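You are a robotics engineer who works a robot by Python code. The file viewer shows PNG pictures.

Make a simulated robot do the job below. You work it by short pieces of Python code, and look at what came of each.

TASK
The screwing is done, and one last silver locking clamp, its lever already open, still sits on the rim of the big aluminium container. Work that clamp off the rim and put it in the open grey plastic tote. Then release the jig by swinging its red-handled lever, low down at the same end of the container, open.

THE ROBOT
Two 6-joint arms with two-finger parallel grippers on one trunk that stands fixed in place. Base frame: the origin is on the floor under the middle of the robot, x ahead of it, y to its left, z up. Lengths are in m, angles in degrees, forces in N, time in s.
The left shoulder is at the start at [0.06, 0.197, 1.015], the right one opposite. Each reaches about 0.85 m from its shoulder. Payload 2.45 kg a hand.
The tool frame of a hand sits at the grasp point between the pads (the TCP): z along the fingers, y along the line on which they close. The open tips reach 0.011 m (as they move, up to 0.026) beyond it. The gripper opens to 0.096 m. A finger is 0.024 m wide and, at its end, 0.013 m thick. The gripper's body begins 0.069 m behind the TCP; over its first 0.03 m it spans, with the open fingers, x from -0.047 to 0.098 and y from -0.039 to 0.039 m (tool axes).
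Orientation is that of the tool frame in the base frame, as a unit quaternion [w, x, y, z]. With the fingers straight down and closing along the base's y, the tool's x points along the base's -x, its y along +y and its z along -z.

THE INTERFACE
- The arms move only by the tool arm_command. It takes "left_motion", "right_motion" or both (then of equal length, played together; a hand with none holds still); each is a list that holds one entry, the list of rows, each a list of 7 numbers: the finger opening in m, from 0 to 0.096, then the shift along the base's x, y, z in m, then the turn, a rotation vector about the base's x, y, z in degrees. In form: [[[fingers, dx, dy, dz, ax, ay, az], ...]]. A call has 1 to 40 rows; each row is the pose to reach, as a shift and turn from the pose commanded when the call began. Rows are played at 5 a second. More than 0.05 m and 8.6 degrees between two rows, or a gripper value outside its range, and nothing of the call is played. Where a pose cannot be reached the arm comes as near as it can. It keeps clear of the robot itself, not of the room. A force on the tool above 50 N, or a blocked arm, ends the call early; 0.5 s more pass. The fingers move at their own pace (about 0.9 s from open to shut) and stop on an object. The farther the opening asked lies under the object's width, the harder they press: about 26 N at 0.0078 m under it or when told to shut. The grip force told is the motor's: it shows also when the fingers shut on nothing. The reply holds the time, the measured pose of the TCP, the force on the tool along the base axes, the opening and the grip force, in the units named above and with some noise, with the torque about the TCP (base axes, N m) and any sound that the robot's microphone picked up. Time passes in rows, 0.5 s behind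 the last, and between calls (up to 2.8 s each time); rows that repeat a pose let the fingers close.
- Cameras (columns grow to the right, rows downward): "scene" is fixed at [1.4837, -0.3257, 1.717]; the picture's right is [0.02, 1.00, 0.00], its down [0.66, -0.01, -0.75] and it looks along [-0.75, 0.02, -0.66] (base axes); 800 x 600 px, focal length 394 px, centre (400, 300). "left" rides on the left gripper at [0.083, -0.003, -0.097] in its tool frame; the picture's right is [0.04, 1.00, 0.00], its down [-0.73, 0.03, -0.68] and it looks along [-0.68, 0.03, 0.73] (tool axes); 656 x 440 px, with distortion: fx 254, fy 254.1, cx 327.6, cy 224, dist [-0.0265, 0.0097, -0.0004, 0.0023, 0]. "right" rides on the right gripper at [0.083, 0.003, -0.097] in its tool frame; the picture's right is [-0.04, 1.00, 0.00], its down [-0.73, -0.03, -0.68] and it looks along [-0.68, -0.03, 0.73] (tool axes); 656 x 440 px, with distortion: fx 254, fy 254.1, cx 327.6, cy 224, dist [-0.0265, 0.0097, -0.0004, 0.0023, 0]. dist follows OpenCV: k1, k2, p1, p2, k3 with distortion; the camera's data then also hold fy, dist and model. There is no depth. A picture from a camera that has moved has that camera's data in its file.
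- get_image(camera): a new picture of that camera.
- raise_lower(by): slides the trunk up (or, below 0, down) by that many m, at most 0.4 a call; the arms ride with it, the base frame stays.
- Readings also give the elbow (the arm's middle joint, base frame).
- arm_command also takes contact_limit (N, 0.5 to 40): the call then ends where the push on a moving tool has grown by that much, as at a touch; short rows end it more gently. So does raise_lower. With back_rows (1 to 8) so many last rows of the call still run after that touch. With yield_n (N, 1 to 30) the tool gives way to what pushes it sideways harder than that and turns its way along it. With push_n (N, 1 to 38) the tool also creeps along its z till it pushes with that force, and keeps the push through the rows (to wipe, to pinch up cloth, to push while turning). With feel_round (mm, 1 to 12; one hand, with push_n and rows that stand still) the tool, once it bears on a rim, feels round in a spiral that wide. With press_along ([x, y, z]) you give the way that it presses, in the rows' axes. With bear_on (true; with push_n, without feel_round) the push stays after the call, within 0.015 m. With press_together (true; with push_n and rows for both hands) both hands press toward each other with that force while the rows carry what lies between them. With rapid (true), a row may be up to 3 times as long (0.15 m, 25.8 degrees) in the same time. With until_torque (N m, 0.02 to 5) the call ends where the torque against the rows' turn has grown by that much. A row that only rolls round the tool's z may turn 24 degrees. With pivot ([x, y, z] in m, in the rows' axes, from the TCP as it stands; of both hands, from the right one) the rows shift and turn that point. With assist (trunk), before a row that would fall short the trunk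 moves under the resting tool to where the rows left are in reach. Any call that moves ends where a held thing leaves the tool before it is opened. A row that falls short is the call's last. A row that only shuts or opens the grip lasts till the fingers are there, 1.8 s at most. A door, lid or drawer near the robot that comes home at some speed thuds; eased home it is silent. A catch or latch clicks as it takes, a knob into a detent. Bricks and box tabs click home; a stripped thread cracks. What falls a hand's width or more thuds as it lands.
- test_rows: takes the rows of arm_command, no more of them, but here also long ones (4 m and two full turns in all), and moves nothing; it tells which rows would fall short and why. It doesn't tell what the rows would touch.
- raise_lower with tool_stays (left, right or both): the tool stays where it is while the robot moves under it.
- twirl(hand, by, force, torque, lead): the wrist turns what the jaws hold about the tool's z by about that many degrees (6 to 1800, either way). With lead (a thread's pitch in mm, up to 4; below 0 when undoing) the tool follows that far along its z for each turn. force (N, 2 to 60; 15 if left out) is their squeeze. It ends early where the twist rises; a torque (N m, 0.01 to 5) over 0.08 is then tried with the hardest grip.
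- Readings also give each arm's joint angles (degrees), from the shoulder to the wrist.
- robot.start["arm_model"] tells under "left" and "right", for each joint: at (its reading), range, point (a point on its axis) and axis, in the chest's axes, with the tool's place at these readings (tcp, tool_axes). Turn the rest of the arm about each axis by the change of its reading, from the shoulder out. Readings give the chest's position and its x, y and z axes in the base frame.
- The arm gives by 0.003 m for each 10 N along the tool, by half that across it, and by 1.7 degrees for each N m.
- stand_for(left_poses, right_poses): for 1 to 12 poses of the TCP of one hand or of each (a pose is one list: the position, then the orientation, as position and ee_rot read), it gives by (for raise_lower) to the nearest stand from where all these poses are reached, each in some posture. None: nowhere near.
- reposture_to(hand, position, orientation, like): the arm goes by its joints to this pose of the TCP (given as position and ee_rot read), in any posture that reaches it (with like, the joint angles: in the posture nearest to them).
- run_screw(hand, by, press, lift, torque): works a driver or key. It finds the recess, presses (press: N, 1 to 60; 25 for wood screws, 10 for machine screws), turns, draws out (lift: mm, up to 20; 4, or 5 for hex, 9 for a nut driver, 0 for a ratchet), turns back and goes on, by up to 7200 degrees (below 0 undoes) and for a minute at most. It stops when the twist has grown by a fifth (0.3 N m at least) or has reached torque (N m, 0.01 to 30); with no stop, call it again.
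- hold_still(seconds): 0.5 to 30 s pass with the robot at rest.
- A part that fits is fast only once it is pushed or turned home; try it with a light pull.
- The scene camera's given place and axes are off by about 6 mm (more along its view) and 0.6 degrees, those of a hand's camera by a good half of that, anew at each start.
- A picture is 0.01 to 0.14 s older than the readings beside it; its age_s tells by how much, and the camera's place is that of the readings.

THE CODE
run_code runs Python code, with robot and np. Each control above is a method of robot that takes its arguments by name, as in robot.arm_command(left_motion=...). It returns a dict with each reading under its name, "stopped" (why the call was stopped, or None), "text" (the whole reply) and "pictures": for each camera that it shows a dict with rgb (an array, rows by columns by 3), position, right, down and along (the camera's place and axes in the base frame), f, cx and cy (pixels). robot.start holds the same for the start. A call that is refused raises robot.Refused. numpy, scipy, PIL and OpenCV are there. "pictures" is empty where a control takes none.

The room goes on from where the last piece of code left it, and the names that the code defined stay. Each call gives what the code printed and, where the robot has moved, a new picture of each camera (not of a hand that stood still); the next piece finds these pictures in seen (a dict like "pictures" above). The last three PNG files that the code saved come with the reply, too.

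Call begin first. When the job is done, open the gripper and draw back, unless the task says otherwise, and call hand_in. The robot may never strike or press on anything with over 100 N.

Request:
begin()

```text
The code runs in /workdir/runs/start0.
clock: 0.0
left_position: [0.416, 0.197, 1.2513]
left_ee_rot: [0.001, 0.001, 1.0, -0.001]
left_force: [-0.3, 0.0, 0.0]
left_torque: [0.02, -0.03, 0.01]
left_gripper_width: 0.0961
left_gripper_force: 0.0
left_joint angles: [-24.0, 16.0, 0.0, 56.2, -20.1, 114.7, 16.6]
left_elbow: [0.1781, 0.255, 1.3244]
right_position: [0.524, -0.1973, 1.0814]
right_ee_rot: [0.0, 0.0, 1.0, 0.0]
right_force: [0.6, 0.6, -0.1]
right_torque: [0.03, 0.0, 0.03]
right_gripper_width: 0.096
right_gripper_force: 0.1
right_joint angles: [-12.1, 27.6, 0.0, 71.2, -19.6, 85.8, 14.3]
right_elbow: [0.2441, -0.2569, 1.2925]
trunk travel left (down, up): [-0.49, 0.1]
chest position: [0.0017, -0.0009, 1.0128]
chest axes: [[1.0, 0.0, -0.0006], [0.0, 1.0, 0.0], [0.0006, 0.0, 1.0]]
at 0 s; pictures: scene, right, left
```

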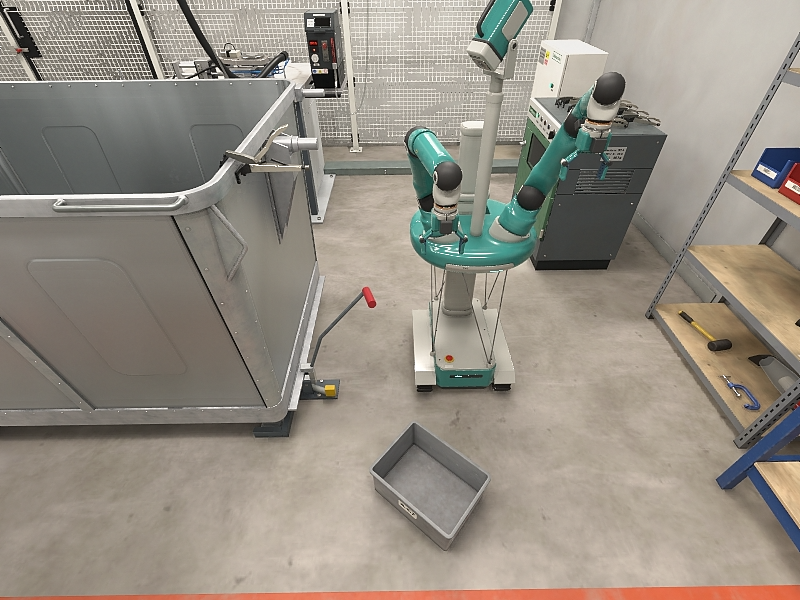

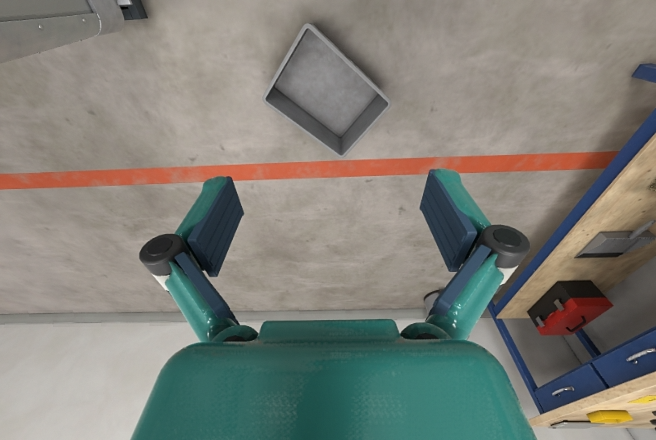

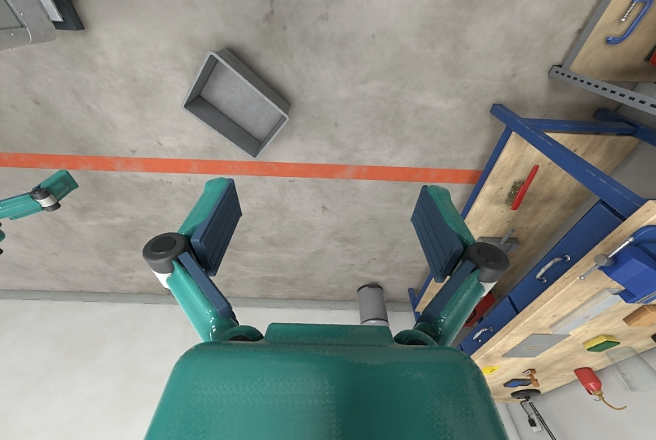

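```python
from PIL import Image
import json
print(robot.start.keys())
print(robot.start['arm_model'])
P=robot.start['pictures']
for k,v in P.items():
    print(k,{a:(b if a!='rgb' else b.shape) for a,b in v.items()})
im=Image.fromarray(P['scene']['rgb'])
im.crop((200,70,360,220)).resize((1120,1050),Image.BICUBIC).save('a.png')
im.crop((240,260,420,450)).resize((900,950),Image.BICUBIC).save('b.png')
im.save('c.png')
```

```text
dict_keys(['stopped', 'text', 'clock', 'left_position', 'left_ee_rot', 'left_force', 'left_torque', 'left_gripper_width', 'left_gripper_force', 'left_joint angles', 'left_elbow', 'right_position', 'right_ee_rot', 'right_force', 'right_torque', 'right_gripper_width', 'right_gripper_force', 'right_joint angles', 'right_elbow', 'trunk travel left (down, up)', 'chest position', 'chest axes', 'pictures', 'arm_model'])
{'left': {'at': [-24.01, 15.99, 0.0, 56.22, -20.1, 114.69, 16.61], 'range': [[-129.0, 129.0], [-84.0, 118.0], [0.0, 0.0], [2.0, 147.0], [-164.0, 164.0], [-115.0, 115.0], [-172.0, 172.0]], 'point': [[0.0595, 0.143, -0.147], [0.0594, 0.1972, 0.0015], [0.0846, 0.2197, 0.0961], [0.1747, 0.2559, 0.3124], [0.2441, 0.248, 0.381], [0.4127, 0.1977, 0.4625], [0.4129, 0.1976, 0.3925]], 'axis': [[-0.0005, 0.3429, 0.9394], [0.4071, 0.8581, -0.313], [0.0, 0.0, 0.0], [0.4071, 0.8581, -0.313], [-0.8696, 0.2592, -0.4204], [0.2862, 0.9582, -0.0013], [-0.0024, 0.002, 1.0]], 'slides': [False, False, False, False, False, False, False], 'tcp': [0.4133, 0.1973, 0.2409], 'tool_axes': [[-1.0, 0.0003, -0.0024], [0.0003, 1.0, -0.002], [0.0024, -0.002, -1.0]]}, 'right': {'at': [-12.08, 27.62, 0.0, 71.16, -19.64, 85.85, 14.31], 'range': [[-129.0, 129.0], [-84.0, 118.0], [0.0, 0.0], [2.0, 147.0], [-164.0, 164.0], [-115.0, 115.0], [-172.0, 172.0]], 'point': [[0.0595, -0.143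, -0.147], [0.0594, -0.1972, 0.0015], [0.1049, -0.2186, 0.0885], [0.2418, -0.2566, 0.2782], [0.3352, -0.2451, 0.305], [0.5227, -0.1973, 0.2911], [0.5227, -0.1972, 0.2211]], 'axis': [[0.0005, 0.3429, -0.9394], [-0.2094, 0.9186, 0.3352], [0.0, 0.0, 0.0], [-0.2094, 0.9186, 0.3352], [0.9665, 0.2465, -0.0718], [-0.2472, 0.969, 0.0], [0.0006, 0.0002, -1.0]], 'slides': [False, False, False, False, False, False, False], 'tcp': [0.5228, -0.1972, 0.0695], 'tool_axes': [[-1.0, 0.0, -0.0006], [0.0, 1.0, 0.0002], [0.0006, 0.0002, -1.0]]}}
scene {'position': array([ 1.4837, -0.3257,  1.717 ]), 'right': array([0.0225, 0.9997, 0.    ]), 'down': array([ 0.6577, -0.0148, -0.7532]), 'along': array([-0.753 ,  0.017 , -0.6578]), 'f': 393.8, 'cx': 400.0, 'cy': 300.0, 'age_s': 0.034, 'rgb': (600, 800, 3)}
right {'position': array([ 0.4408, -0.1936,  1.1768]), 'right': array([ 4.150e-02,  9.991e-01, -5.000e-04]), 'down': array([ 0.7336, -0.0301,  0.6791]), 'along': array([ 0.6784, -0.0285, -0.7341]), 'f': 254.0, 'cx': 327.6, 'cy': 224.0, 'fy': 254.1, 'dist': array([-0.0265,  0.0097, -0.0004,  0.0023,  0.    ]), 'model': 'radial', 'age_s': 0.044, 'rgb': (440, 656, 3)}
left {'position': array([0.3304, 0.1926, 1.3492]), 'right': array([-0.0403,  0.9992, -0.0016]), 'down': array([0.7326, 0.0306, 0.68  ]), 'along': array([ 0.6794,  0.0263, -0.7333]), 'f': 254.0, 'cx': 327.6, 'cy': 224.0, 'fy': 254.1, 'dist': array([-0.0265,  0.0097, -0.0004,  0.0023,  0.    ]), 'model': 'radial', 'age_s': 0.033, 'rgb': (440, 656, 3)}
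at 0 s; pictures: a.png, b.png, c.png
```

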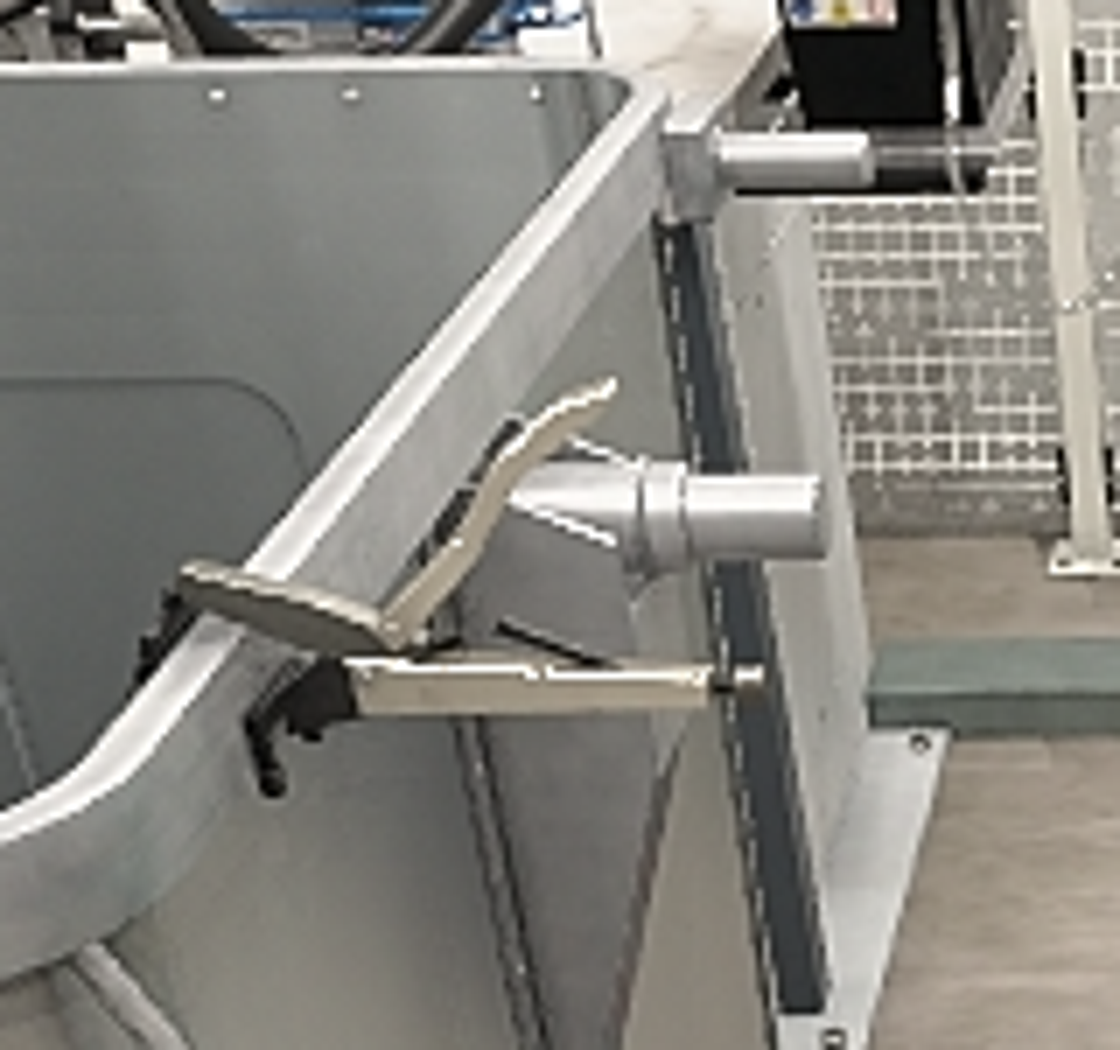

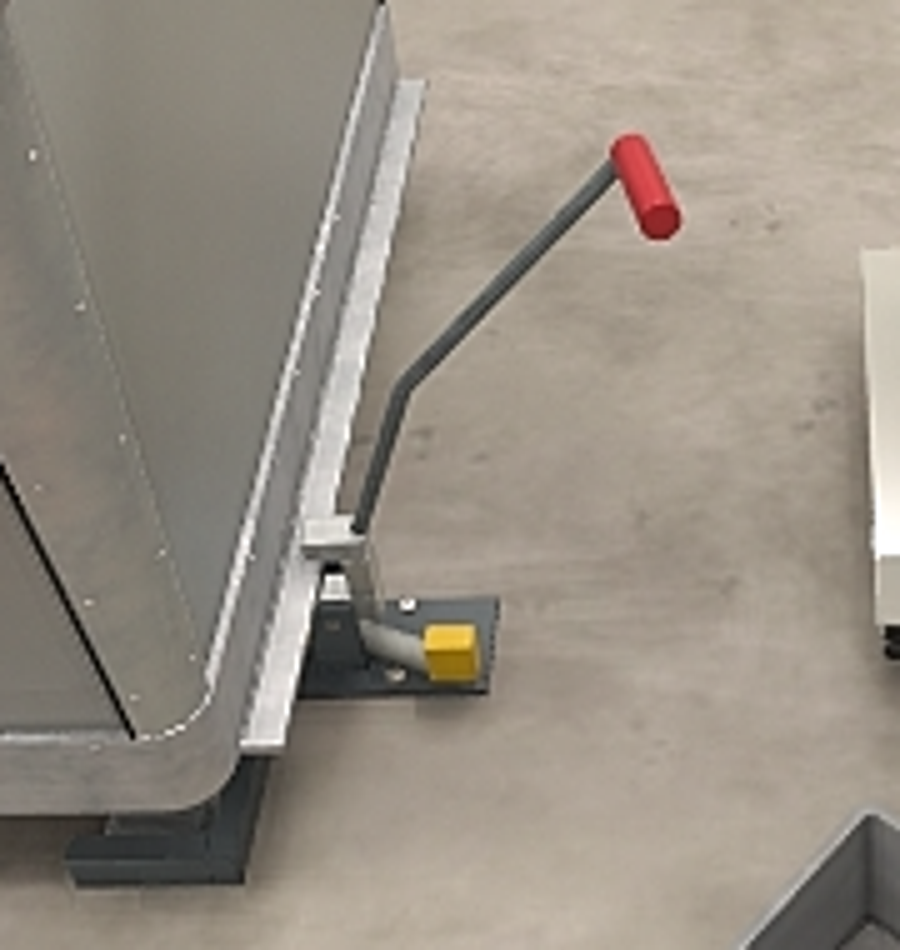

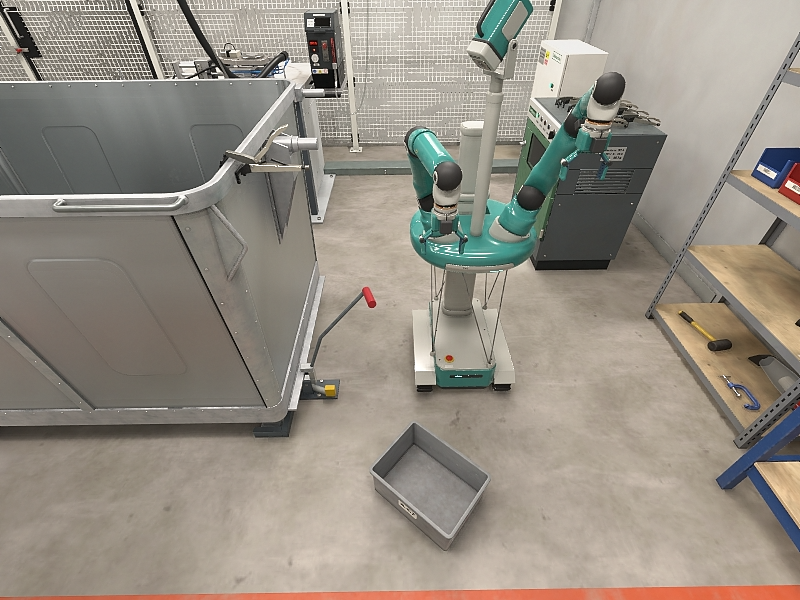

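```python
import cv2
from scipy.spatial.transform import Rotation as Rot
np.set_printoptions(precision=4,suppress=True)
def ray(p,u,v):
    if 'dist' in p:
        K=np.array([[p['f'],0,p['cx']],[0,p['fy'],p['cy']],[0,0,1]])
        x,y=cv2.undistortPoints(np.array([[[u,v]]],float),K,np.array(p['dist'],float))[0,0]
    else:
        x,y=(u-p['cx'])/p['f'],(v-p['cy'])/p['f']
    d=np.array(p['along'])+x*np.array(p['right'])+y*np.array(p['down'])
    return np.array(p['position']),d/np.linalg.norm(d)
def hit(p,u,v,ax,val):
    o,d=ray(p,u,v); return o+d*(val-o[ax])/d[ax]
def proj(p,X):
    X=np.atleast_2d(X)-p['position']
    c=np.stack([X@p['right'],X@p['down'],X@p['along']],1)
    if 'dist' in p:
        K=np.array([[p['f'],0,p['cx']],[0,p['fy'],p['cy']],[0,0,1]])
        return cv2.projectPoints(c,np.zeros(3),np.zeros(3),K,np.array(p['dist'],float))[0][:,0]
    return c[:,:2]/c[:,2:]*p['f']+[p['cx'],p['cy']]
def tri(*obs):
    A=np.zeros((3,3));b=np.zeros(3);rs=[]
    for p,u,v in obs:
        o,d=ray(p,u,v);M=np.eye(3)-np.outer(d,d);A+=M;b+=M@o;rs.append((o,M))
    X=np.linalg.solve(A,b)
    return X,[round(float(np.linalg.norm(M@(X-o))),4) for o,M in rs]
def q2R(q): return Rot.from_quat([q[1],q[2],q[3],q[0]])
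def R2q(R):
    q=R.as_quat(); return [float(q[3]),float(q[0]),float(q[1]),float(q[2])]
def crop(p,box,s,name):
    im=Image.fromarray(p['rgb']).crop(box)
    im.resize((int(im.width*s),int(im.height*s)),Image.BICUBIC).save(name)
S0=P['scene'];R0=P['right'];L0=P['left']
for n,(u,v) in dict(foot=(289,436),foot2=(254,436),jig=(338,398),jig2=(339,380),tote1=(446,550),base=(420,391)).items():
    print(n,hit(S0,u,v,2,0))
print('tote')
print(tri((S0,414,423),(R0,308,23),(L0,211,50)))
print(tri((S0,371,471),(R0,264,98),(L0,182,107)))
print(tri((S0,450,540),(R0,341,156),(L0,256,157)))
print(tri((S0,490,477),(R0,390,104),(L0,290,117)))
for x in (0.4,0.45,0.5,0.55):
    print(x,hit(S0,100,197,0,x),hit(S0,100,423,0,x))
for y in (-0.7,-0.75,-0.8,-0.85):
    print(y,hit(S0,236,155,1,y),hit(S0,293,83,1,y),hit(S0,280,415,1,y))
```

```text
foot [ 0.4882 -0.8305  0.    ]
foot2 [ 0.4845 -0.9967  0.    ]
jig [ 0.2794 -0.6184  0.    ]
jig2 [ 0.1647 -0.624   0.    ]
tote1 [ 0.9806 -0.1377  0.    ]
base [ 0.2455 -0.1929  0.    ]
tote
(array([ 0.5175, -0.2558,  0.1532]), [0.0161, 0.0083, 0.0098])
(array([ 0.7345, -0.4399,  0.1631]), [0.0166, 0.0106, 0.0105])
(array([ 0.988 , -0.1501,  0.1448]), [0.0148, 0.0075, 0.0075])
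(array([0.772 , 0.038 , 0.1525]), [0.0113, 0.0066, 0.0048])
0.4 [ 0.4    -1.1777  1.187 ] [ 0.4    -1.7634  0.0032]
0.45 [ 0.45   -1.1384  1.2114] [ 0.45   -1.6971  0.0823]
0.5 [ 0.5    -1.0991  1.2359] [ 0.5    -1.6308  0.1613]
0.55 [ 0.55   -1.0598  1.2603] [ 0.55   -1.5644  0.2404]
-0.7 [ 0.5291 -0.7     1.3554] [-0.2195 -0.7     1.3483] [ 0.7558 -0.7     0.5917]
-0.75 [ 0.4016 -0.75    1.3072] [-0.447  -0.75    1.2991] [ 0.6585 -0.75    0.4413]
-0.8 [ 0.2741 -0.8     1.2589] [-0.6745 -0.8     1.2499] [ 0.5613 -0.8     0.291 ]
-0.85 [ 0.1465 -0.85    1.2106] [-0.902  -0.85    1.2006] [ 0.464  -0.85    0.1407]
at 0 s; pictures: none, as the robot has not moved
```

```python
state={'left':dict(p=np.array(robot.start['left_position']),R=q2R(robot.start['left_ee_rot']),g=0.096),
       'right':dict(p=np.array(robot.start['right_position']),R=q2R(robot.start['right_ee_rot']),g=0.096)}
last=robot.start
def upd(r):
    global last
    last=r
    for h in ('left','right'):
        if h+'_position' in r:
            state[h]['p']=np.array(r[h+'_position']);state[h]['R']=q2R(r[h+'_ee_rot'])
def show(r,h='right'):
    print('stopped:',r['stopped'],'| t',r.get('clock'))
    for k in ('position','ee_rot','force','torque','gripper_width','gripper_force','joint angles','elbow'):
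        print('  ',k,r.get(h+'_'+k),end=';')
    print()
def mkrows(h,p,R=None,g=None,step=0.035,astep=7,nmin=1):
    s=state[h]
    if g is None: g=s['g']
    dp=np.array(p)-s['p']
    rv=np.zeros(3) if R is None else (R*s['R'].inv()).as_rotvec(degrees=True)
    n=int(max(nmin,np.ceil(np.linalg.norm(dp)/step),np.ceil(np.linalg.norm(rv)/astep)))
    return [[float(g)]+list(map(float,dp*i/n))+list(map(float,rv*i/n)) for i in range(1,n+1)]
def test(h,p,R=None,**k):
    r=robot.test_rows(**{h+'_motion':[mkrows(h,p,R,**k)]}); print(r['text']); return r
def go(h,p,R=None,g=None,step=0.035,astep=7,nmin=1,verbose=True,**kw):
    rows=mkrows(h,p,R,g,step,astep,nmin)
    r=robot.arm_command(**{h+'_motion':[rows]},**kw)
    if g is not None: state[h]['g']=g
    upd(r)
    if verbose: show(r,h)
    return r
def frame(z,x):
    z=np.array(z,float);z/=np.linalg.norm(z);x=np.array(x,float);x=x-z*(x@z);x/=np.linalg.norm(x)
    return Rot.from_matrix(np.stack([x,np.cross(z,x),z],1))
CAMP=np.array([0.083,0.003,-0.097])
def lookpose(C,T,up=(0,0,1)):
    C=np.array(C,float);a=np.array(T)-C;a/=np.linalg.norm(a)
    u=np.array(up,float);u=u-a*(u@a);u/=np.linalg.norm(u)
    # camera's picture-down is -x,-z tool; we use the picture upright when u = -down
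    dn=-u;rt=np.cross(dn,a)
    B=np.stack([rt,dn,a],1)
    Tm=np.array([[-0.04,1,0],[-0.73,-0.03,-0.68],[-0.68,-0.03,0.73]]).T
    R=Rot.from_matrix(B@np.linalg.inv(Tm))
    return C-R.apply(CAMP),R
p,R=lookpose((0.35,-0.45,1.45),(0.2,-0.8,1.2))
print(p,R.as_matrix())
test('right',p,R,step=0.05,astep=8)
print(robot.stand_for(right_poses=[list(p)+R2q(R)])['text'])
```

```text
[ 0.3064 -0.5505  1.3844] [[ 0.1041 -0.9153 -0.389 ]
 [ 0.1382  0.4006 -0.9057]
 [ 0.9849  0.0405  0.1682]]
right hand would fall short: row 4, 5, 6, 7, 8, 9, 10, 11, 12, 13, 14, 15 (row 4: joint 5 at its end (1 is at the shoulder); short by 0.036 m and 8.0 degrees; another posture of the arm reaches the last pose; with assist the robot looks for a place from which the rows are in reach)
by: 0.0
at 0 s; pictures: scene
```

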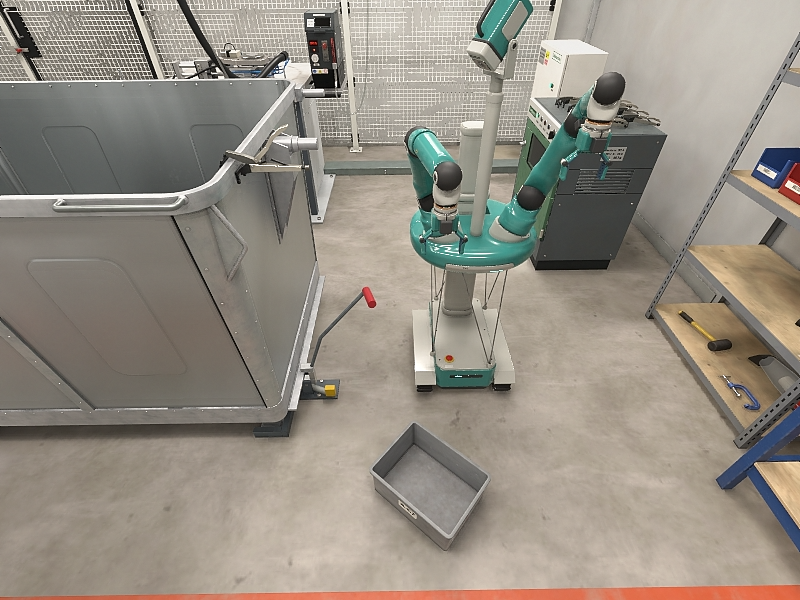

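```python
from scipy.optimize import least_squares
AM=robot.start['arm_model']
def chest():
    return np.array(last['chest position']),np.array(last['chest axes']).T
def fk(h,q,ch=None,pts=False):
    m=AM[h];Rm=np.eye(3);t=np.zeros(3);P_=[]
    for i in range(7):
        pt=np.array(m['point'][i]);P_.append(Rm@pt+t)
        ax=np.array(m['axis'][i])
        if np.linalg.norm(ax)<0.5: continue
        Ri=Rot.from_rotvec(ax/np.linalg.norm(ax)*np.radians(q[i]-m['at'][i])).as_matrix()
        t=t+Rm@(pt-Ri@pt);Rm=Rm@Ri
    c,Rc=chest() if ch is None else (np.array(ch),np.eye(3))
    p=c+Rc@(Rm@np.array(m['tcp'])+t);R=Rc@Rm@np.array(m['tool_axes']).T
    if pts: return p,R,[c+Rc@x for x in P_]
    return p,R
IDX=[0,1,3,4,5,6]
def ik1(h,p,R,q0,ch=None):
    rg=np.array(AM[h]['range'])[IDX];Rm=R.as_matrix()
    def f(x):
        q=np.zeros(7);q[IDX]=x;pp,RR=fk(h,q,ch)
        return np.r_[(pp-p),0.2*Rot.from_matrix(RR@Rm.T).as_rotvec()]
    x0=np.clip(np.array(q0)[IDX],rg[:,0]+.01,rg[:,1]-.01)
    s=least_squares(f,x0,bounds=(rg[:,0],rg[:,1]),x_scale=50,max_nfev=60)
    q=np.zeros(7);q[IDX]=s.x
    return q,np.linalg.norm(s.fun)
def ikall(h,p,R,ch=None,n=24):
    rg=np.array(AM[h]['range']);rs=np.random.RandomState(0);out=[]
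    for i in range(n):
        q,e=ik1(h,np.array(p),R,rs.uniform(rg[:,0],rg[:,1]),ch)
        if e<1e-3 and not any(np.abs(q-o).max()<3 for o in out): out.append(q)
    return out
print(fk('right',last['right_joint angles']))
import time;t0=time.time()
for name,pp,RR in [('look',p,R),
   ('grasp x up',(0.25,-0.65,1.2),frame((0,-1,0),(0,0,1))),
   ('grasp x dn',(0.25,-0.65,1.2),frame((0,-1,0),(0,0,-1))),
   ('grasp x fw',(0.25,-0.65,1.2),frame((0,-1,0),(1,0,0))),
   ('grasp x bk',(0.25,-0.65,1.2),frame((0,-1,0),(-1,0,0))),
   ('down x +y',(0.35,-0.55,1.25),frame((0,0,-1),(0,1,0))),
   ]:
    print(name)
    for q in ikall('right',pp,RR): print('   ',q.round(0),fk('right',q,pts=True)[2][3])
print(time.time()-t0)
```

```text
(array([ 0.5245, -0.1978,  1.082 ]), array([[-1.    , -0.0006,  0.0005],
       [-0.0006,  1.    ,  0.001 ],
       [-0.0005,  0.001 , -1.    ]]))
look
    [   5.    2.    0.   89. -119.  109.  -93.] [ 0.108  -0.3162  1.3261]
    [   5.    2.    0.   89.   61. -109.   87.] [ 0.1079 -0.3162  1.3261]
grasp x up
    [  39.  -12.    0.  125. -127.   66.  -51.] [ 0.0357 -0.2937  1.3361]
    [ 39. -12.   0. 125.  53. -66. 129.] [ 0.0357 -0.2937  1.3361]
grasp x dn
    [  39.  -12.    0.  125. -127.   66.  129.] [ 0.0358 -0.2937  1.3361]
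    [ 39. -12.   0. 125.  53. -66. -51.] [ 0.0357 -0.2937  1.3361]
grasp x fw
    [  39.  -12.    0.  125. -127.   66. -141.] [ 0.0357 -0.2937  1.3361]
    [ 39. -12.   0. 125.  53. -66.  39.] [ 0.0357 -0.2937  1.3361]
grasp x bk
    [  39.  -12.    0.  125. -127.   66.   39.] [ 0.0357 -0.2937  1.3361]
    [  39.  -12.    0.  125.   53.  -66. -141.] [ 0.0357 -0.2937  1.3361]
down x +y
8.602030515670776
at 0 s; pictures: none, as the robot has not moved
```

```python
for x in (0.15,0.25,0.35): print(x,hit(S0,308,167,0,x),hit(S0,288,125,0,x),hit(S0,226,152,0,x))
def jpath(h,q1,n=8):
    q0=np.array(last[h+'_joint angles'])
    for i in range(n+1):
        q=q0+(q1-q0)*i/n;pp,RR,pts=fk(h,q,pts=True);print(q.round(0),'tcp',pp.round(3),'cam',(pp+RR@CAMP).round(3),'wr',pts[5].round(3),'el',pts[3].round(3))
p,R=lookpose((0.40,-0.42,1.45),(0.22,-0.8,1.2))
q,e=ik1('right',p,R,[5,2,0,89,-119,100,-93]);print(p,q,e)
jpath('right',q)
```

```text
0.15 [ 0.15   -0.6135  1.1682] [ 0.15   -0.6564  1.3073] [ 0.15   -0.8791  1.2222]
0.25 [ 0.25   -0.5919  1.2093] [ 0.25   -0.6316  1.338 ] [ 0.25   -0.8376  1.2593]
0.35 [ 0.35   -0.5703  1.2505] [ 0.35   -0.6068  1.3687] [ 0.35   -0.7961  1.2964]
[ 0.3514 -0.5214  1.3894] [   1.0887   10.7646    0.       80.3818 -122.8557  114.4853  -96.3883] 9.306602998774811e-09
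[-12.  28.   0.  71. -20.  86.  14.] tcp [ 0.525 -0.198  1.082] cam [ 0.441 -0.195  1.179] wr [ 0.524 -0.198  1.304] el [ 0.244 -0.257  1.291]
[-10.  25.   0.  72. -33.  89.   0.] tcp [ 0.516 -0.267  1.093] cam [ 0.435 -0.259  1.192] wr [ 0.517 -0.216  1.309] el [ 0.234 -0.266  1.295]
[ -9.  23.   0.  73. -45.  93. -13.] tcp [ 0.503 -0.332  1.116] cam [ 0.429 -0.317  1.219] wr [ 0.509 -0.234  1.314] el [ 0.225 -0.275  1.298]
[ -7.  21.   0.  75. -58.  97. -27.] tcp [ 0.486 -0.391  1.149] cam [ 0.423 -0.363  1.256] wr [ 0.5   -0.251  1.32 ] el [ 0.215 -0.283  1.302]
[ -6.  19.   0.  76. -71. 100. -41.] tcp [ 0.465 -0.442  1.19 ] cam [ 0.418 -0.396  1.3  ] wr [ 0.49  -0.267  1.325] el [ 0.204 -0.29   1.305]
[ -4.  17.   0.  77. -84. 104. -55.] tcp [ 0.44  -0.481  1.238] cam [ 0.413 -0.416  1.344] wr [ 0.479 -0.283  1.329] el [ 0.193 -0.296  1.308]
[ -2.  15.   0.  78. -97. 107. -69.] tcp [ 0.412 -0.508  1.289] cam [ 0.408 -0.425  1.386] wr [ 0.468 -0.298  1.334] el [ 0.182 -0.302  1.311]
[  -1.   13.    0.   79. -110.  111.  -83.] tcp [ 0.382 -0.521  1.34 ] cam [ 0.404 -0.425  1.422] wr [ 0.457 -0.312  1.338] el [ 0.17  -0.306  1.314]
[   1.   11.    0.   80. -123.  114.  -96.] tcp [ 0.351 -0.521  1.389] cam [ 0.4  -0.42  1.45] wr [ 0.444 -0.326  1.343] el [ 0.159 -0.31   1.316]
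at 0 s; pictures: none, as the robot has not moved
```

```python
def rep(h,p,R,like):
    r=robot.reposture_to(hand=h,position=list(map(float,p)),orientation=R2q(R),like=list(map(float,like)));upd(r);show(r,h);return r
r=rep('right',p,R,q)
V1=robot.get_image(camera='right')['pictures']['right']
```

```text
stopped: None | t 3.7
   position [0.3525, -0.5217, 1.3902];   ee_rot [0.666, 0.346, -0.524, 0.403];   force [-0.3, -0.2, 0.6];   torque [0.0, 0.01, 0.02];   gripper_width 0.096;   gripper_force 0.1;   joint angles [1.1, 10.9, 0.0, 79.8, -122.8, 114.2, -96.5];   elbow [0.1584, -0.3095, 1.3155];
at 4 s; pictures: scene, right
```

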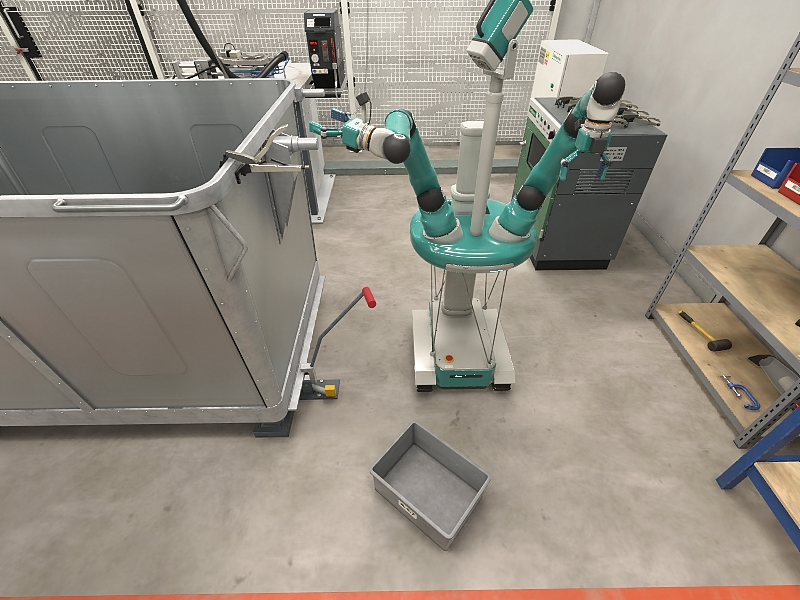

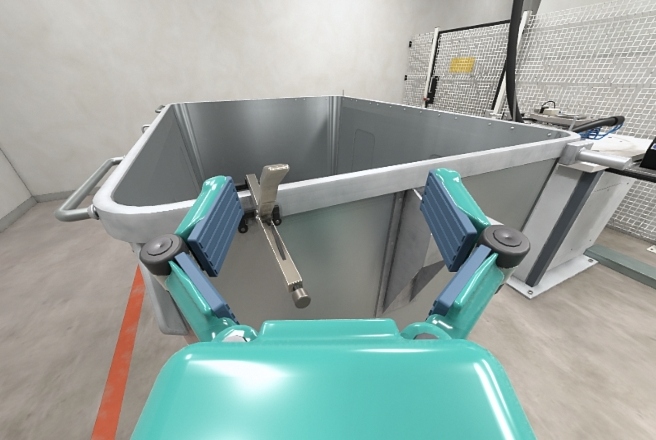

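```python
crop(V1,(210,140,350,320),6,'a.png')
print(tri((S0,307,167),(V1,302,301)))
print(tri((S0,288,125),(V1,277,166)))
print(tri((S0,226,152),(V1,251,176)))
```

```text
(array([ 0.3488, -0.5796,  1.2563]), [0.0087, 0.0087])
(array([ 0.3547, -0.6074,  1.3798]), [0.0095, 0.0095])
(array([ 0.3495, -0.7985,  1.3071]), [0.0107, 0.0107])
at 4 s; pictures: a.png
```

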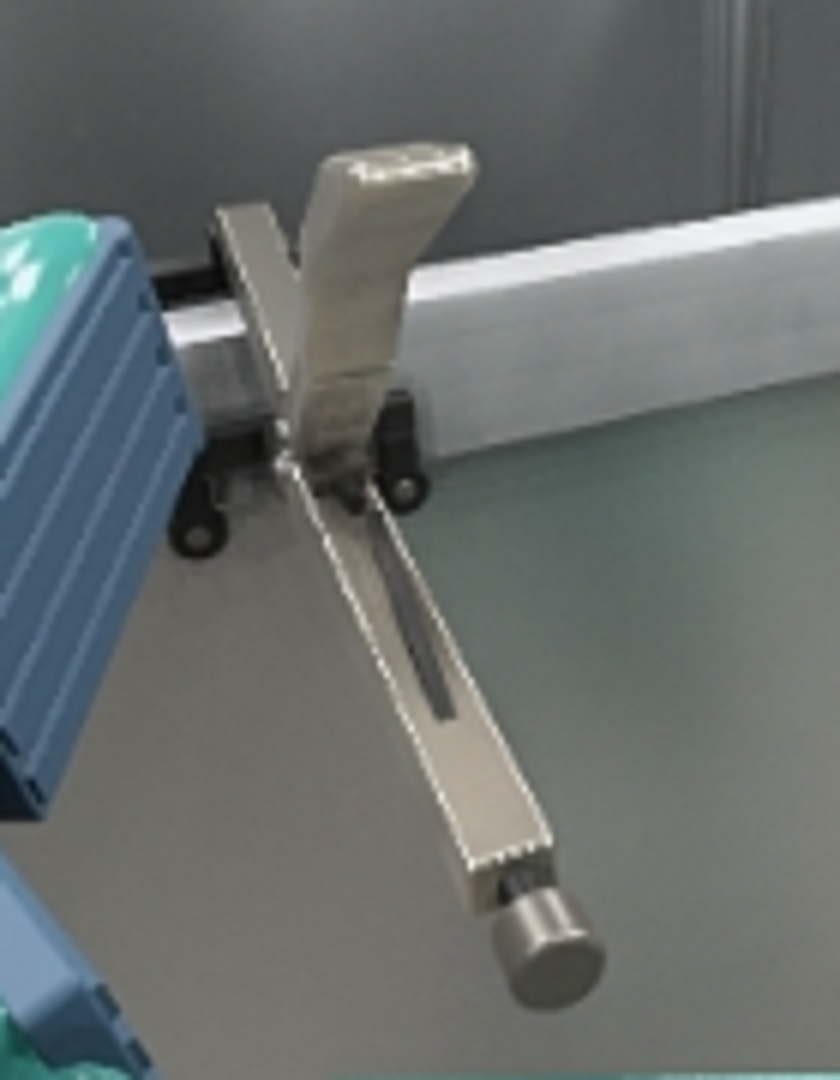

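```python
def search_view(C,T,q0,ch=None):
    C=np.array(C,float);a=np.array(T)-C;a/=np.linalg.norm(a)
    u0=np.array([0,0,1.]);u0=u0-a*(u0@a);u0/=np.linalg.norm(u0)
    for roll in range(-180,180,30):
        u=Rot.from_rotvec(a*np.radians(roll)).apply(u0)
        p,R=lookpose(C,T,u)
        best=None
        for s in (q0,[0,40,0,40,-120,100,0],[0,40,0,40,-60,100,100],[0,40,0,40,-60,100,-100]):
            q,e=ik1('right',p,R,s,ch)
            if e<1e-3: best=q;break
        if best is not None:
            print(roll,p.round(3),'z',R.as_matrix()[:,2].round(2),'x',R.as_matrix()[:,0].round(2),best.round(0))
q0=last['right_joint angles']
for C in [(0.55,-0.70,1.36),(0.5,-0.62,1.32),(0.15,-0.66,1.36),(0.2,-0.75,1.45)]:
    print(C);search_view(C,(0.35,-0.77,1.28),q0,ch=(0.0017,-0.0009,1.11))
```

```text
(0.55, -0.7, 1.36)
(0.5, -0.62, 1.32)
-120 [ 0.415 -0.712  1.294] z [-0.05 -0.88 -0.47] x [ 0.96  0.09 -0.27] [ 29.  18.   0.  65. -78.  65. 152.]
-90 [ 0.415 -0.713  1.297] z [-0.03 -0.99 -0.13] x [ 1.   -0.04  0.09] [  29.   16.    0.   83. -108.   65. -159.]
-60 [ 0.414 -0.712  1.299] z [-0.14 -0.97  0.2 ] x [ 0.89 -0.03  0.45] [  31.   23.    0.   85. -127.   82. -122.]
-30 [ 0.412 -0.711  1.301] z [-0.35 -0.83  0.44] x [0.68 0.11 0.73] [  33.   36.    0.   71. -134.   99. -100.]
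0 [ 0.41  -0.709  1.302] z [-0.6  -0.6   0.53] x [0.41 0.35 0.84] [  34.   57.    0.   31. -138.  105.  -91.]
(0.15, -0.66, 1.36)
-180 [ 0.254 -0.717  1.313] z [ 0.41 -0.22 -0.89] x [-0.79  0.39 -0.46] [ 71.  22.   0.  19.  13.  99. -43.]
-60 [ 0.259 -0.715  1.321] z [0.99 0.13 0.08] x [-0.15  0.83  0.54] [  93.   24.    0.   57.  -87. -101. -159.]
-30 [ 0.258 -0.717  1.322] z [ 0.94 -0.13  0.32] x [-0.19  0.56  0.8 ] [  92.   16.    0.   84.  -70.  -94. -152.]
0 [ 0.257 -0.719  1.323] z [ 0.8  -0.44  0.4 ] x [-0.33  0.23  0.92] [ 87.   7.   0. 104. 128.  84.  38.]
30 [ 0.255 -0.721  1.322] z [ 0.61 -0.73  0.31] x [-0.53 -0.08  0.84] [ 79.  -2.   0. 115. 148.  66.  48.]
60 [ 0.254 -0.723  1.32 ] z [ 0.42 -0.9   0.08] x [-0.74 -0.29  0.6 ] [  67.  -10.    0.  116.   -6.  -39. -130.]
90 [ 0.253 -0.723  1.317] z [ 0.28 -0.93 -0.24] x [-0.9  -0.34  0.26] [  58.  -13.    0.  106. -119.   18.    7.]
120 [ 0.252 -0.721  1.315] z [ 0.22 -0.8  -0.56] x [-0.97 -0.21 -0.09] [ 56.  -9.   0.  87. -38.  33. -51.]
150 [ 0.253 -0.719  1.313] z [ 0.27 -0.54 -0.8 ] x [-0.93  0.06 -0.35] [ 62.   1.   0.  62.  -8.  62. -56.]
(0.2, -0.75, 1.45)
0 [ 0.288 -0.762  1.358] z [ 0.99 -0.13 -0.09] x [0.1  0.03 0.99] [ 89.  22.   0.  46. -96. -81. -90.]
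30 [ 0.287 -0.765  1.358] z [ 0.87 -0.46 -0.15] x [-0.01 -0.33  0.94] [ 85.   6.   0.  72. -97. -56. -77.]
60 [ 0.285 -0.766  1.356] z [ 0.66 -0.68 -0.32] x [-0.23 -0.59  0.78] [  74.   -2.    0.   78. -123.  -31.  -33.]
90 [ 0.283 -0.766  1.354] z [ 0.39 -0.74 -0.55] x [-0.51 -0.67  0.54] [  62.    1.    0.   65.   -6.   39. -134.]
120 [ 0.281 -0.765  1.353] z [ 0.15 -0.62 -0.77] x [-0.78 -0.56  0.29] [  55.   25.    0.   13.  -21.   86. -107.]
at 4 s; pictures: none, as the robot has not moved
```

```python
r=go('right',state['right']['p']+[0,0.02,0.0])
r=robot.raise_lower(by=0.095);upd(r);show(r);print(r['chest position'],r['trunk travel left (down, up)'])
def snap(h='right'): return robot.get_image(camera=h)['pictures'][h]
V2=snap()
for C in [(0.2,-0.62,1.50),(0.18,-0.7,1.46),(0.48,-0.6,1.48)]:
    print(C);search_view(C,(0.35,-0.77,1.28),last['right_joint angles'])
```

```text
stopped: None | t 4.4
   position [0.351, -0.516, 1.3885];   ee_rot [0.665, 0.347, -0.524, 0.404];   force [0.4, 0.6, 0.6];   torque [0.02, 0.01, -0.01];   gripper_width 0.096;   gripper_force 0.0;   joint angles [0.2, 10.9, 0.0, 80.2, -122.9, 115.1, -96.8];   elbow [0.1578, -0.3076, 1.318];
stopped: None | t 6.1
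   position [0.3508, -0.5158, 1.4846];   ee_rot [0.665, 0.347, -0.524, 0.403];   force [-0.3, -0.1, -1.2];   torque [-0.01, -0.01, 0.03];   gripper_width 0.096;   gripper_force 0.1;   joint angles [0.2, 10.8, 0.0, 80.4, -122.9, 115.2, -96.7];   elbow [0.1603, -0.3076, 1.4115];
[0.0009, 0.0003, 1.1094] [-0.585, 0.005]
(0.2, -0.62, 1.5)
-60 [ 0.267 -0.681  1.41 ] z [ 0.95 -0.12 -0.29] x [0.3  0.63 0.72] [  91.    7.    0.   54. -107.  -87. -121.]
-30 [ 0.267 -0.684  1.412] z [ 0.9  -0.42 -0.12] x [0.26 0.31 0.92] [  88.   -8.    0.   83.  -95.  -63. -116.]
0 [ 0.265 -0.686  1.412] z [ 0.71 -0.71 -0.05] x [ 0.07 -0.01  1.  ] [  77.  -17.    0.   99.  -83.  -32. -108.]
30 [ 0.263 -0.687  1.411] z [ 0.42 -0.9  -0.12] x [-0.23 -0.23  0.94] [  56.  -20.    0.  101. -107.    9.  -65.]
60 [ 0.26  -0.687  1.41 ] z [ 0.11 -0.95 -0.29] x [-0.56 -0.3   0.77] [ 38. -14.   0.  90. -80.  46. -73.]
90 [ 0.259 -0.686  1.408] z [-0.12 -0.84 -0.53] x [-0.83 -0.2   0.52] [ 32.  -2.   0.  66. -67.  74. -67.]
(0.18, -0.7, 1.46)
-30 [ 0.268 -0.734  1.374] z [ 1.   -0.04 -0.09] x [0.1  0.39 0.91] [  92.   21.    0.   46.  -95.  -90. -110.]
0 [ 0.268 -0.737  1.375] z [ 0.92 -0.38 -0.02] x [0.04 0.03 1.  ] [  90.    4.    0.   77.  -87.  -67. -104.]
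30 [ 0.266 -0.739  1.374] z [ 0.74 -0.67 -0.09] x [-0.15 -0.29  0.94] [ 81.  -7.   0.  91. -84. -39. -87.]
60 [ 0.264 -0.74   1.372] z [ 0.48 -0.84 -0.27] x [-0.42 -0.49  0.76] [  67.  -11.    0.   90. -149.  -10.   -2.]
90 [ 0.262 -0.74   1.37 ] z [ 0.22 -0.83 -0.51] x [-0.7  -0.5   0.51] [ 54.  -5.   0.  74. -37.  40. -97.]
120 [ 0.261 -0.738  1.369] z [ 0.04 -0.65 -0.76] x [-0.91 -0.33  0.24] [ 50.  13.   0.  36. -33.  79. -85.]
(0.48, -0.6, 1.48)
-90 [ 0.427 -0.678  1.393] z [ 0.22 -0.84 -0.5 ] x [ 0.9  -0.03  0.43] [ 24.  12.   0.  54. -63.  63. 170.]
-60 [ 0.426 -0.678  1.395] z [ 0.   -0.97 -0.25] x [ 0.68 -0.18  0.71] [  20.   14.    0.   63.  -91.   69. -144.]
-30 [ 0.423 -0.678  1.396] z [-0.3  -0.95 -0.07] x [ 0.37 -0.18  0.91] [  19.   27.    0.   51. -105.   86. -119.]
at 6 s; pictures: scene, right, left
```

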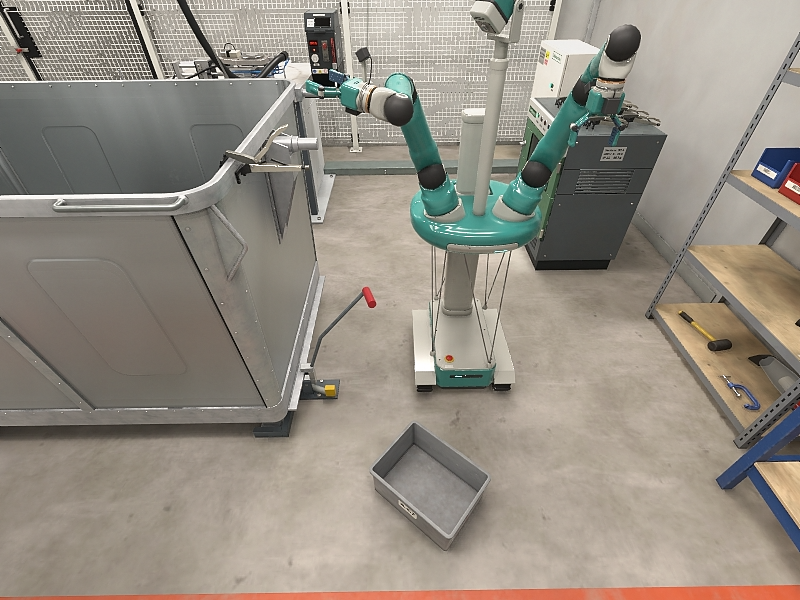

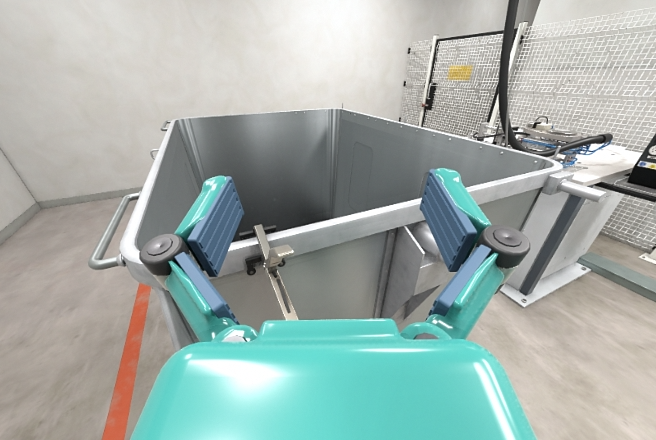

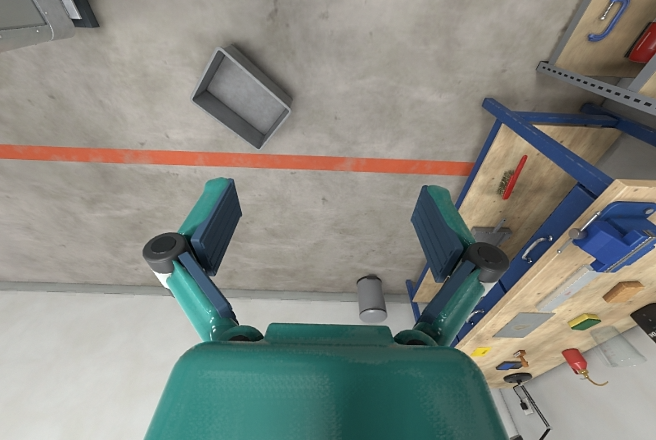

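```python
def viewpose(C,T,roll):
    C=np.array(C,float);a=np.array(T)-C;a/=np.linalg.norm(a)
    u0=np.array([0,0,1.]);u0=u0-a*(u0@a);u0/=np.linalg.norm(u0)
    return lookpose(C,T,Rot.from_rotvec(a*np.radians(roll)).apply(u0))
p,R=viewpose((0.18,-0.64,1.48),(0.35,-0.77,1.28),60)
print(p,R.as_matrix())
pm=np.array([0.24,-0.64,1.49])
t=test('right',pm,R)
if 'short' not in t['text']:
    go('right',pm,R)
    V3=snap()
    t=test('right',p,R)
```

```text
[ 0.2523 -0.7014  1.3945] [[-0.5497 -0.797   0.2503]
 [-0.3508 -0.0518 -0.935 ]
 [ 0.7581 -0.6018 -0.2511]]
every row is in reach
stopped: None | t 8.4
   position [0.2417, -0.6391, 1.4896];   ee_rot [-0.193, -0.434, 0.66, -0.583];   force [-0.3, -0.6, 0.0];   torque [0.0, 0.01, 0.03];   gripper_width 0.096;   gripper_force 0.1;   joint angles [29.5, -21.7, 0.0, 83.5, -70.8, 49.3, -90.0];   elbow [-0.0208, -0.2685, 1.4301];
every row is in reach
at 8 s; pictures: scene, right
```

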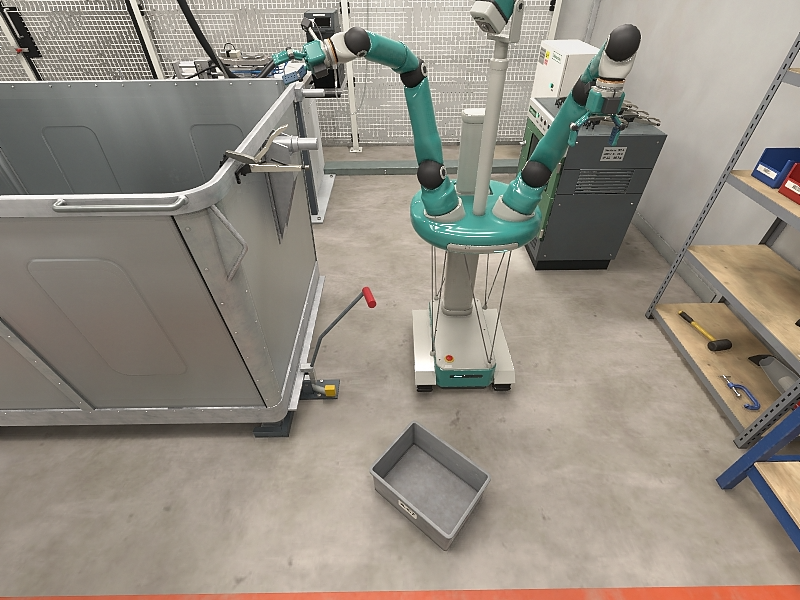

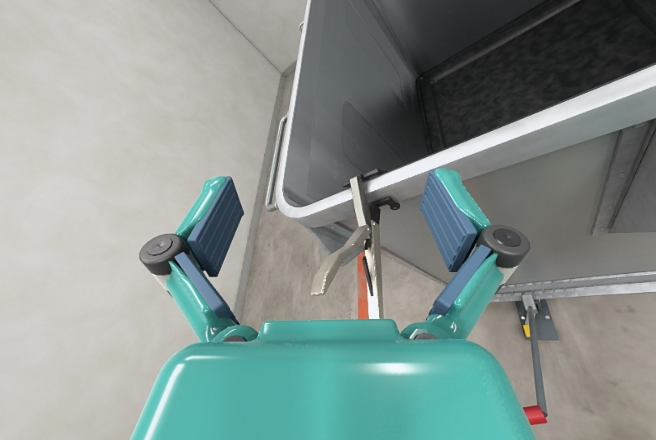

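```python
go('right',p+[-0.01,0,0.0],R)
V4=snap()
crop(V4,(230,110,450,330),5,'a.png')
```

```text
stopped: None | t 9.8
   position [0.238, -0.7004, 1.3946];   ee_rot [-0.192, -0.435, 0.662, -0.579];   force [-0.7, -0.2, -1.0];   torque [0.01, 0.01, 0.0];   gripper_width 0.096;   gripper_force 0.1;   joint angles [52.4, -17.8, 0.0, 95.6, -73.5, 24.0, -76.6];   elbow [0.0188, -0.2587, 1.4384];
at 10 s; pictures: scene, right, a.png
```

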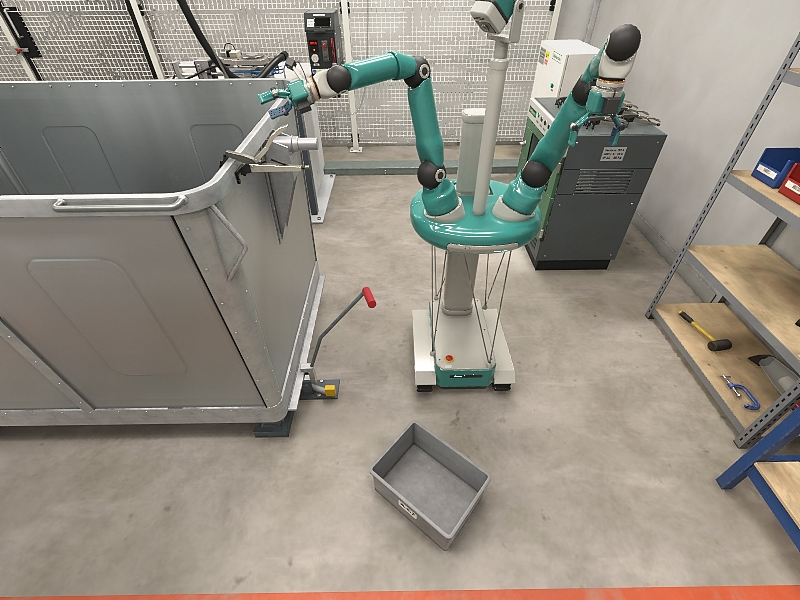

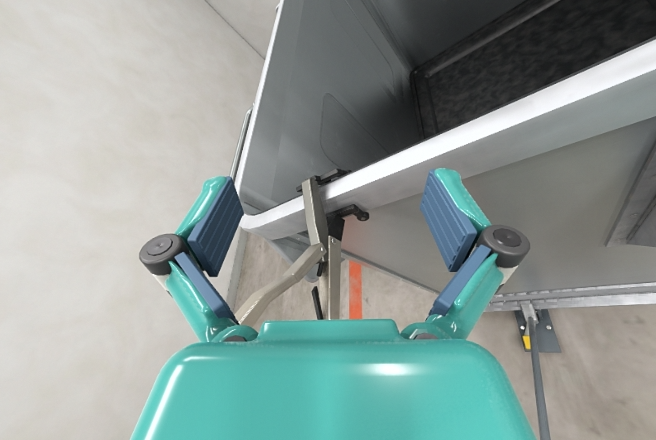

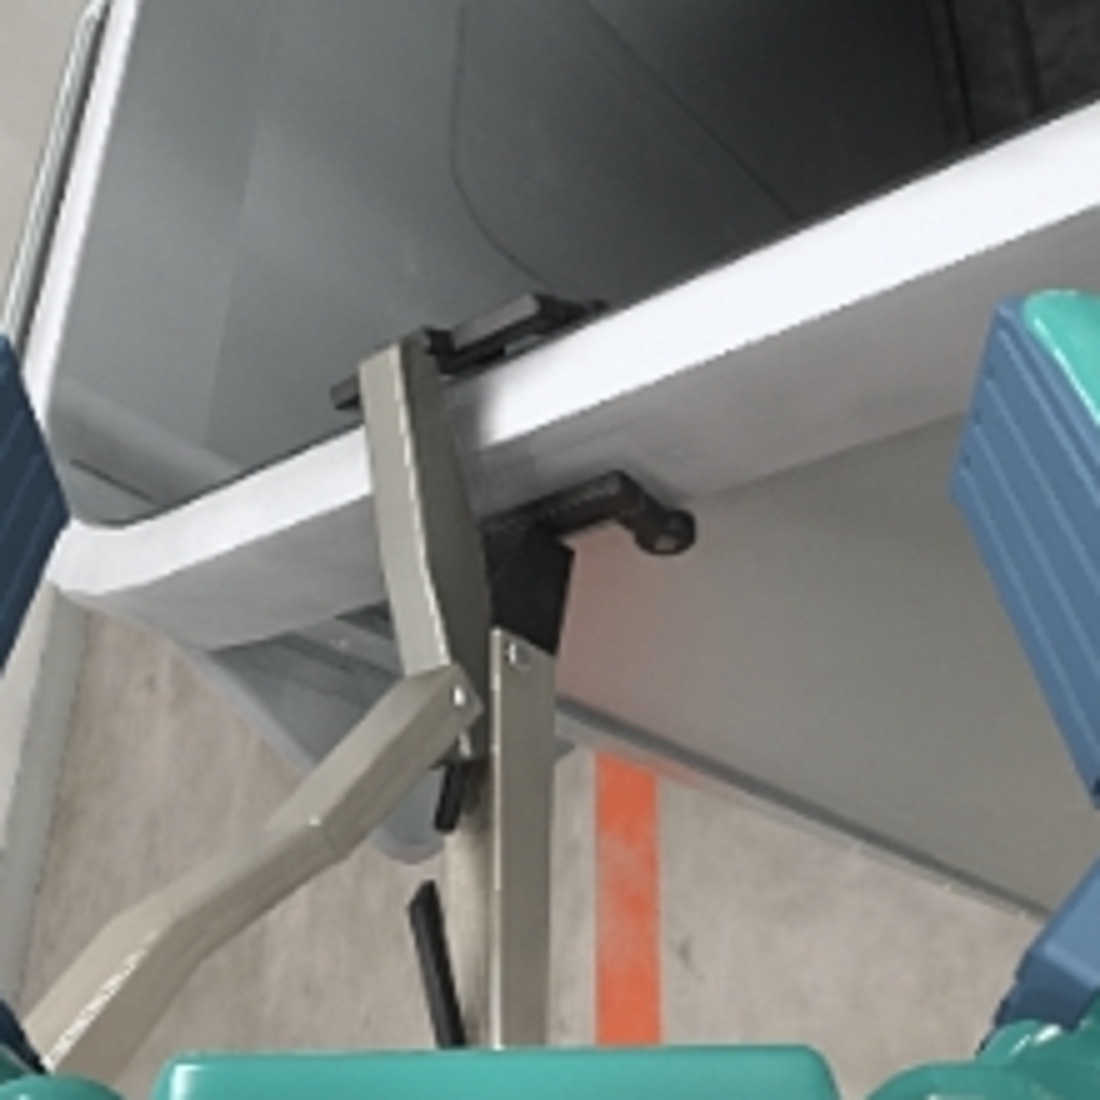

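```python
def c4(x,y): return (V4,230+(x+.5)/5-.5,110+(y+.5)/5-.5)
def c1(x,y): return (V1,210+(x+.5)/6-.5,140+(y+.5)/6-.5)
print('pad screw (-x)',tri(c4(668,540),c1(406,492)))
print('jaw tip +x corner',tri(c4(360,360),c1(217,208)))
print('jaw tip -x corner',tri(c4(400,345),c1(268,204)))
for C in [(0.17,-0.80,1.45),(0.17,-0.78,1.42),(0.2,-0.84,1.47)]:
    print(C);search_view(C,(0.35,-0.76,1.27),last['right_joint angles'])
```

```text
pad screw (-x) (array([ 0.3164, -0.7913,  1.2339]), [0.0015, 0.0015])
jaw tip +x corner (array([ 0.3515, -0.8159,  1.3138]), [0.0025, 0.0025])
jaw tip -x corner (array([ 0.3387, -0.8147,  1.3134]), [0.0023, 0.0023])
(0.17, -0.8, 1.45)
30 [ 0.263 -0.783  1.364] z [ 0.99 -0.13 -0.09] x [ 0.04 -0.33  0.94] [ 92.  33.   0.  23. -96. -86. -57.]
60 [ 0.262 -0.785  1.362] z [ 0.87 -0.41 -0.27] x [-0.07 -0.64  0.76] [  88.   14.    0.   53. -109.  -65.  -41.]
90 [ 0.26  -0.785  1.361] z [ 0.66 -0.55 -0.51] x [-0.29 -0.81  0.51] [  80.   10.    0.   48. -142.  -58.    4.]
(0.17, -0.78, 1.42)
30 [ 0.271 -0.772  1.342] z [ 0.97 -0.24 -0.01] x [-0.07 -0.34  0.94] [ 90.  19.   0.  59. -89. -77. -78.]
60 [ 0.27  -0.774  1.34 ] z [ 0.84 -0.5  -0.2 ] x [-0.2  -0.64  0.74] [  86.    6.    0.   72. -100.  -54.  -52.]
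90 [ 0.268 -0.774  1.338] z [ 0.63 -0.62 -0.47] x [-0.41 -0.78  0.47] [  77.    3.    0.   67. -138.  -43.    4.]
120 [ 0.266 -0.774  1.336] z [ 0.41 -0.55 -0.73] x [-0.66 -0.73  0.18] [  68.   14.    0.   37.    6.   69. -124.]
(0.2, -0.84, 1.47)
at 10 s; pictures: none, as the robot has not moved
```

```python
p,R=viewpose((0.15,-0.79,1.46),(0.35,-0.77,1.27),60)
print(p,R.as_matrix())
for s in (-1,1): print(p+R.apply([0,s*0.075,-0.03]),p+R.apply([0,s*0.06,0.012]))
t=test('right',p,R)
if 'short' not in t['text']:
    go('right',p,R,step=0.02,astep=5)
    V5=snap()
    crop(V5,(230,110,450,330),5,'a.png')
```

```text
[ 0.2443 -0.7855  1.374 ] [[-0.1572 -0.5498  0.8204]
 [-0.6313 -0.5828 -0.5116]
 [ 0.7594 -0.5984 -0.2554]]
[ 0.2609 -0.7264  1.4265] [ 0.2871 -0.7566  1.4068]
[ 0.1784 -0.8138  1.3368] [ 0.2211 -0.8266  1.335 ]
right hand would fall short: row 2, 3, 4, 5, 6, 7 (row 2: the arm can't take that pose from this posture; short by 0.004 m and 2.0 degrees; another posture of the arm reaches the last pose; with assist the robot looks for a place from which the rows are in reach)
at 10 s; pictures: scene
```

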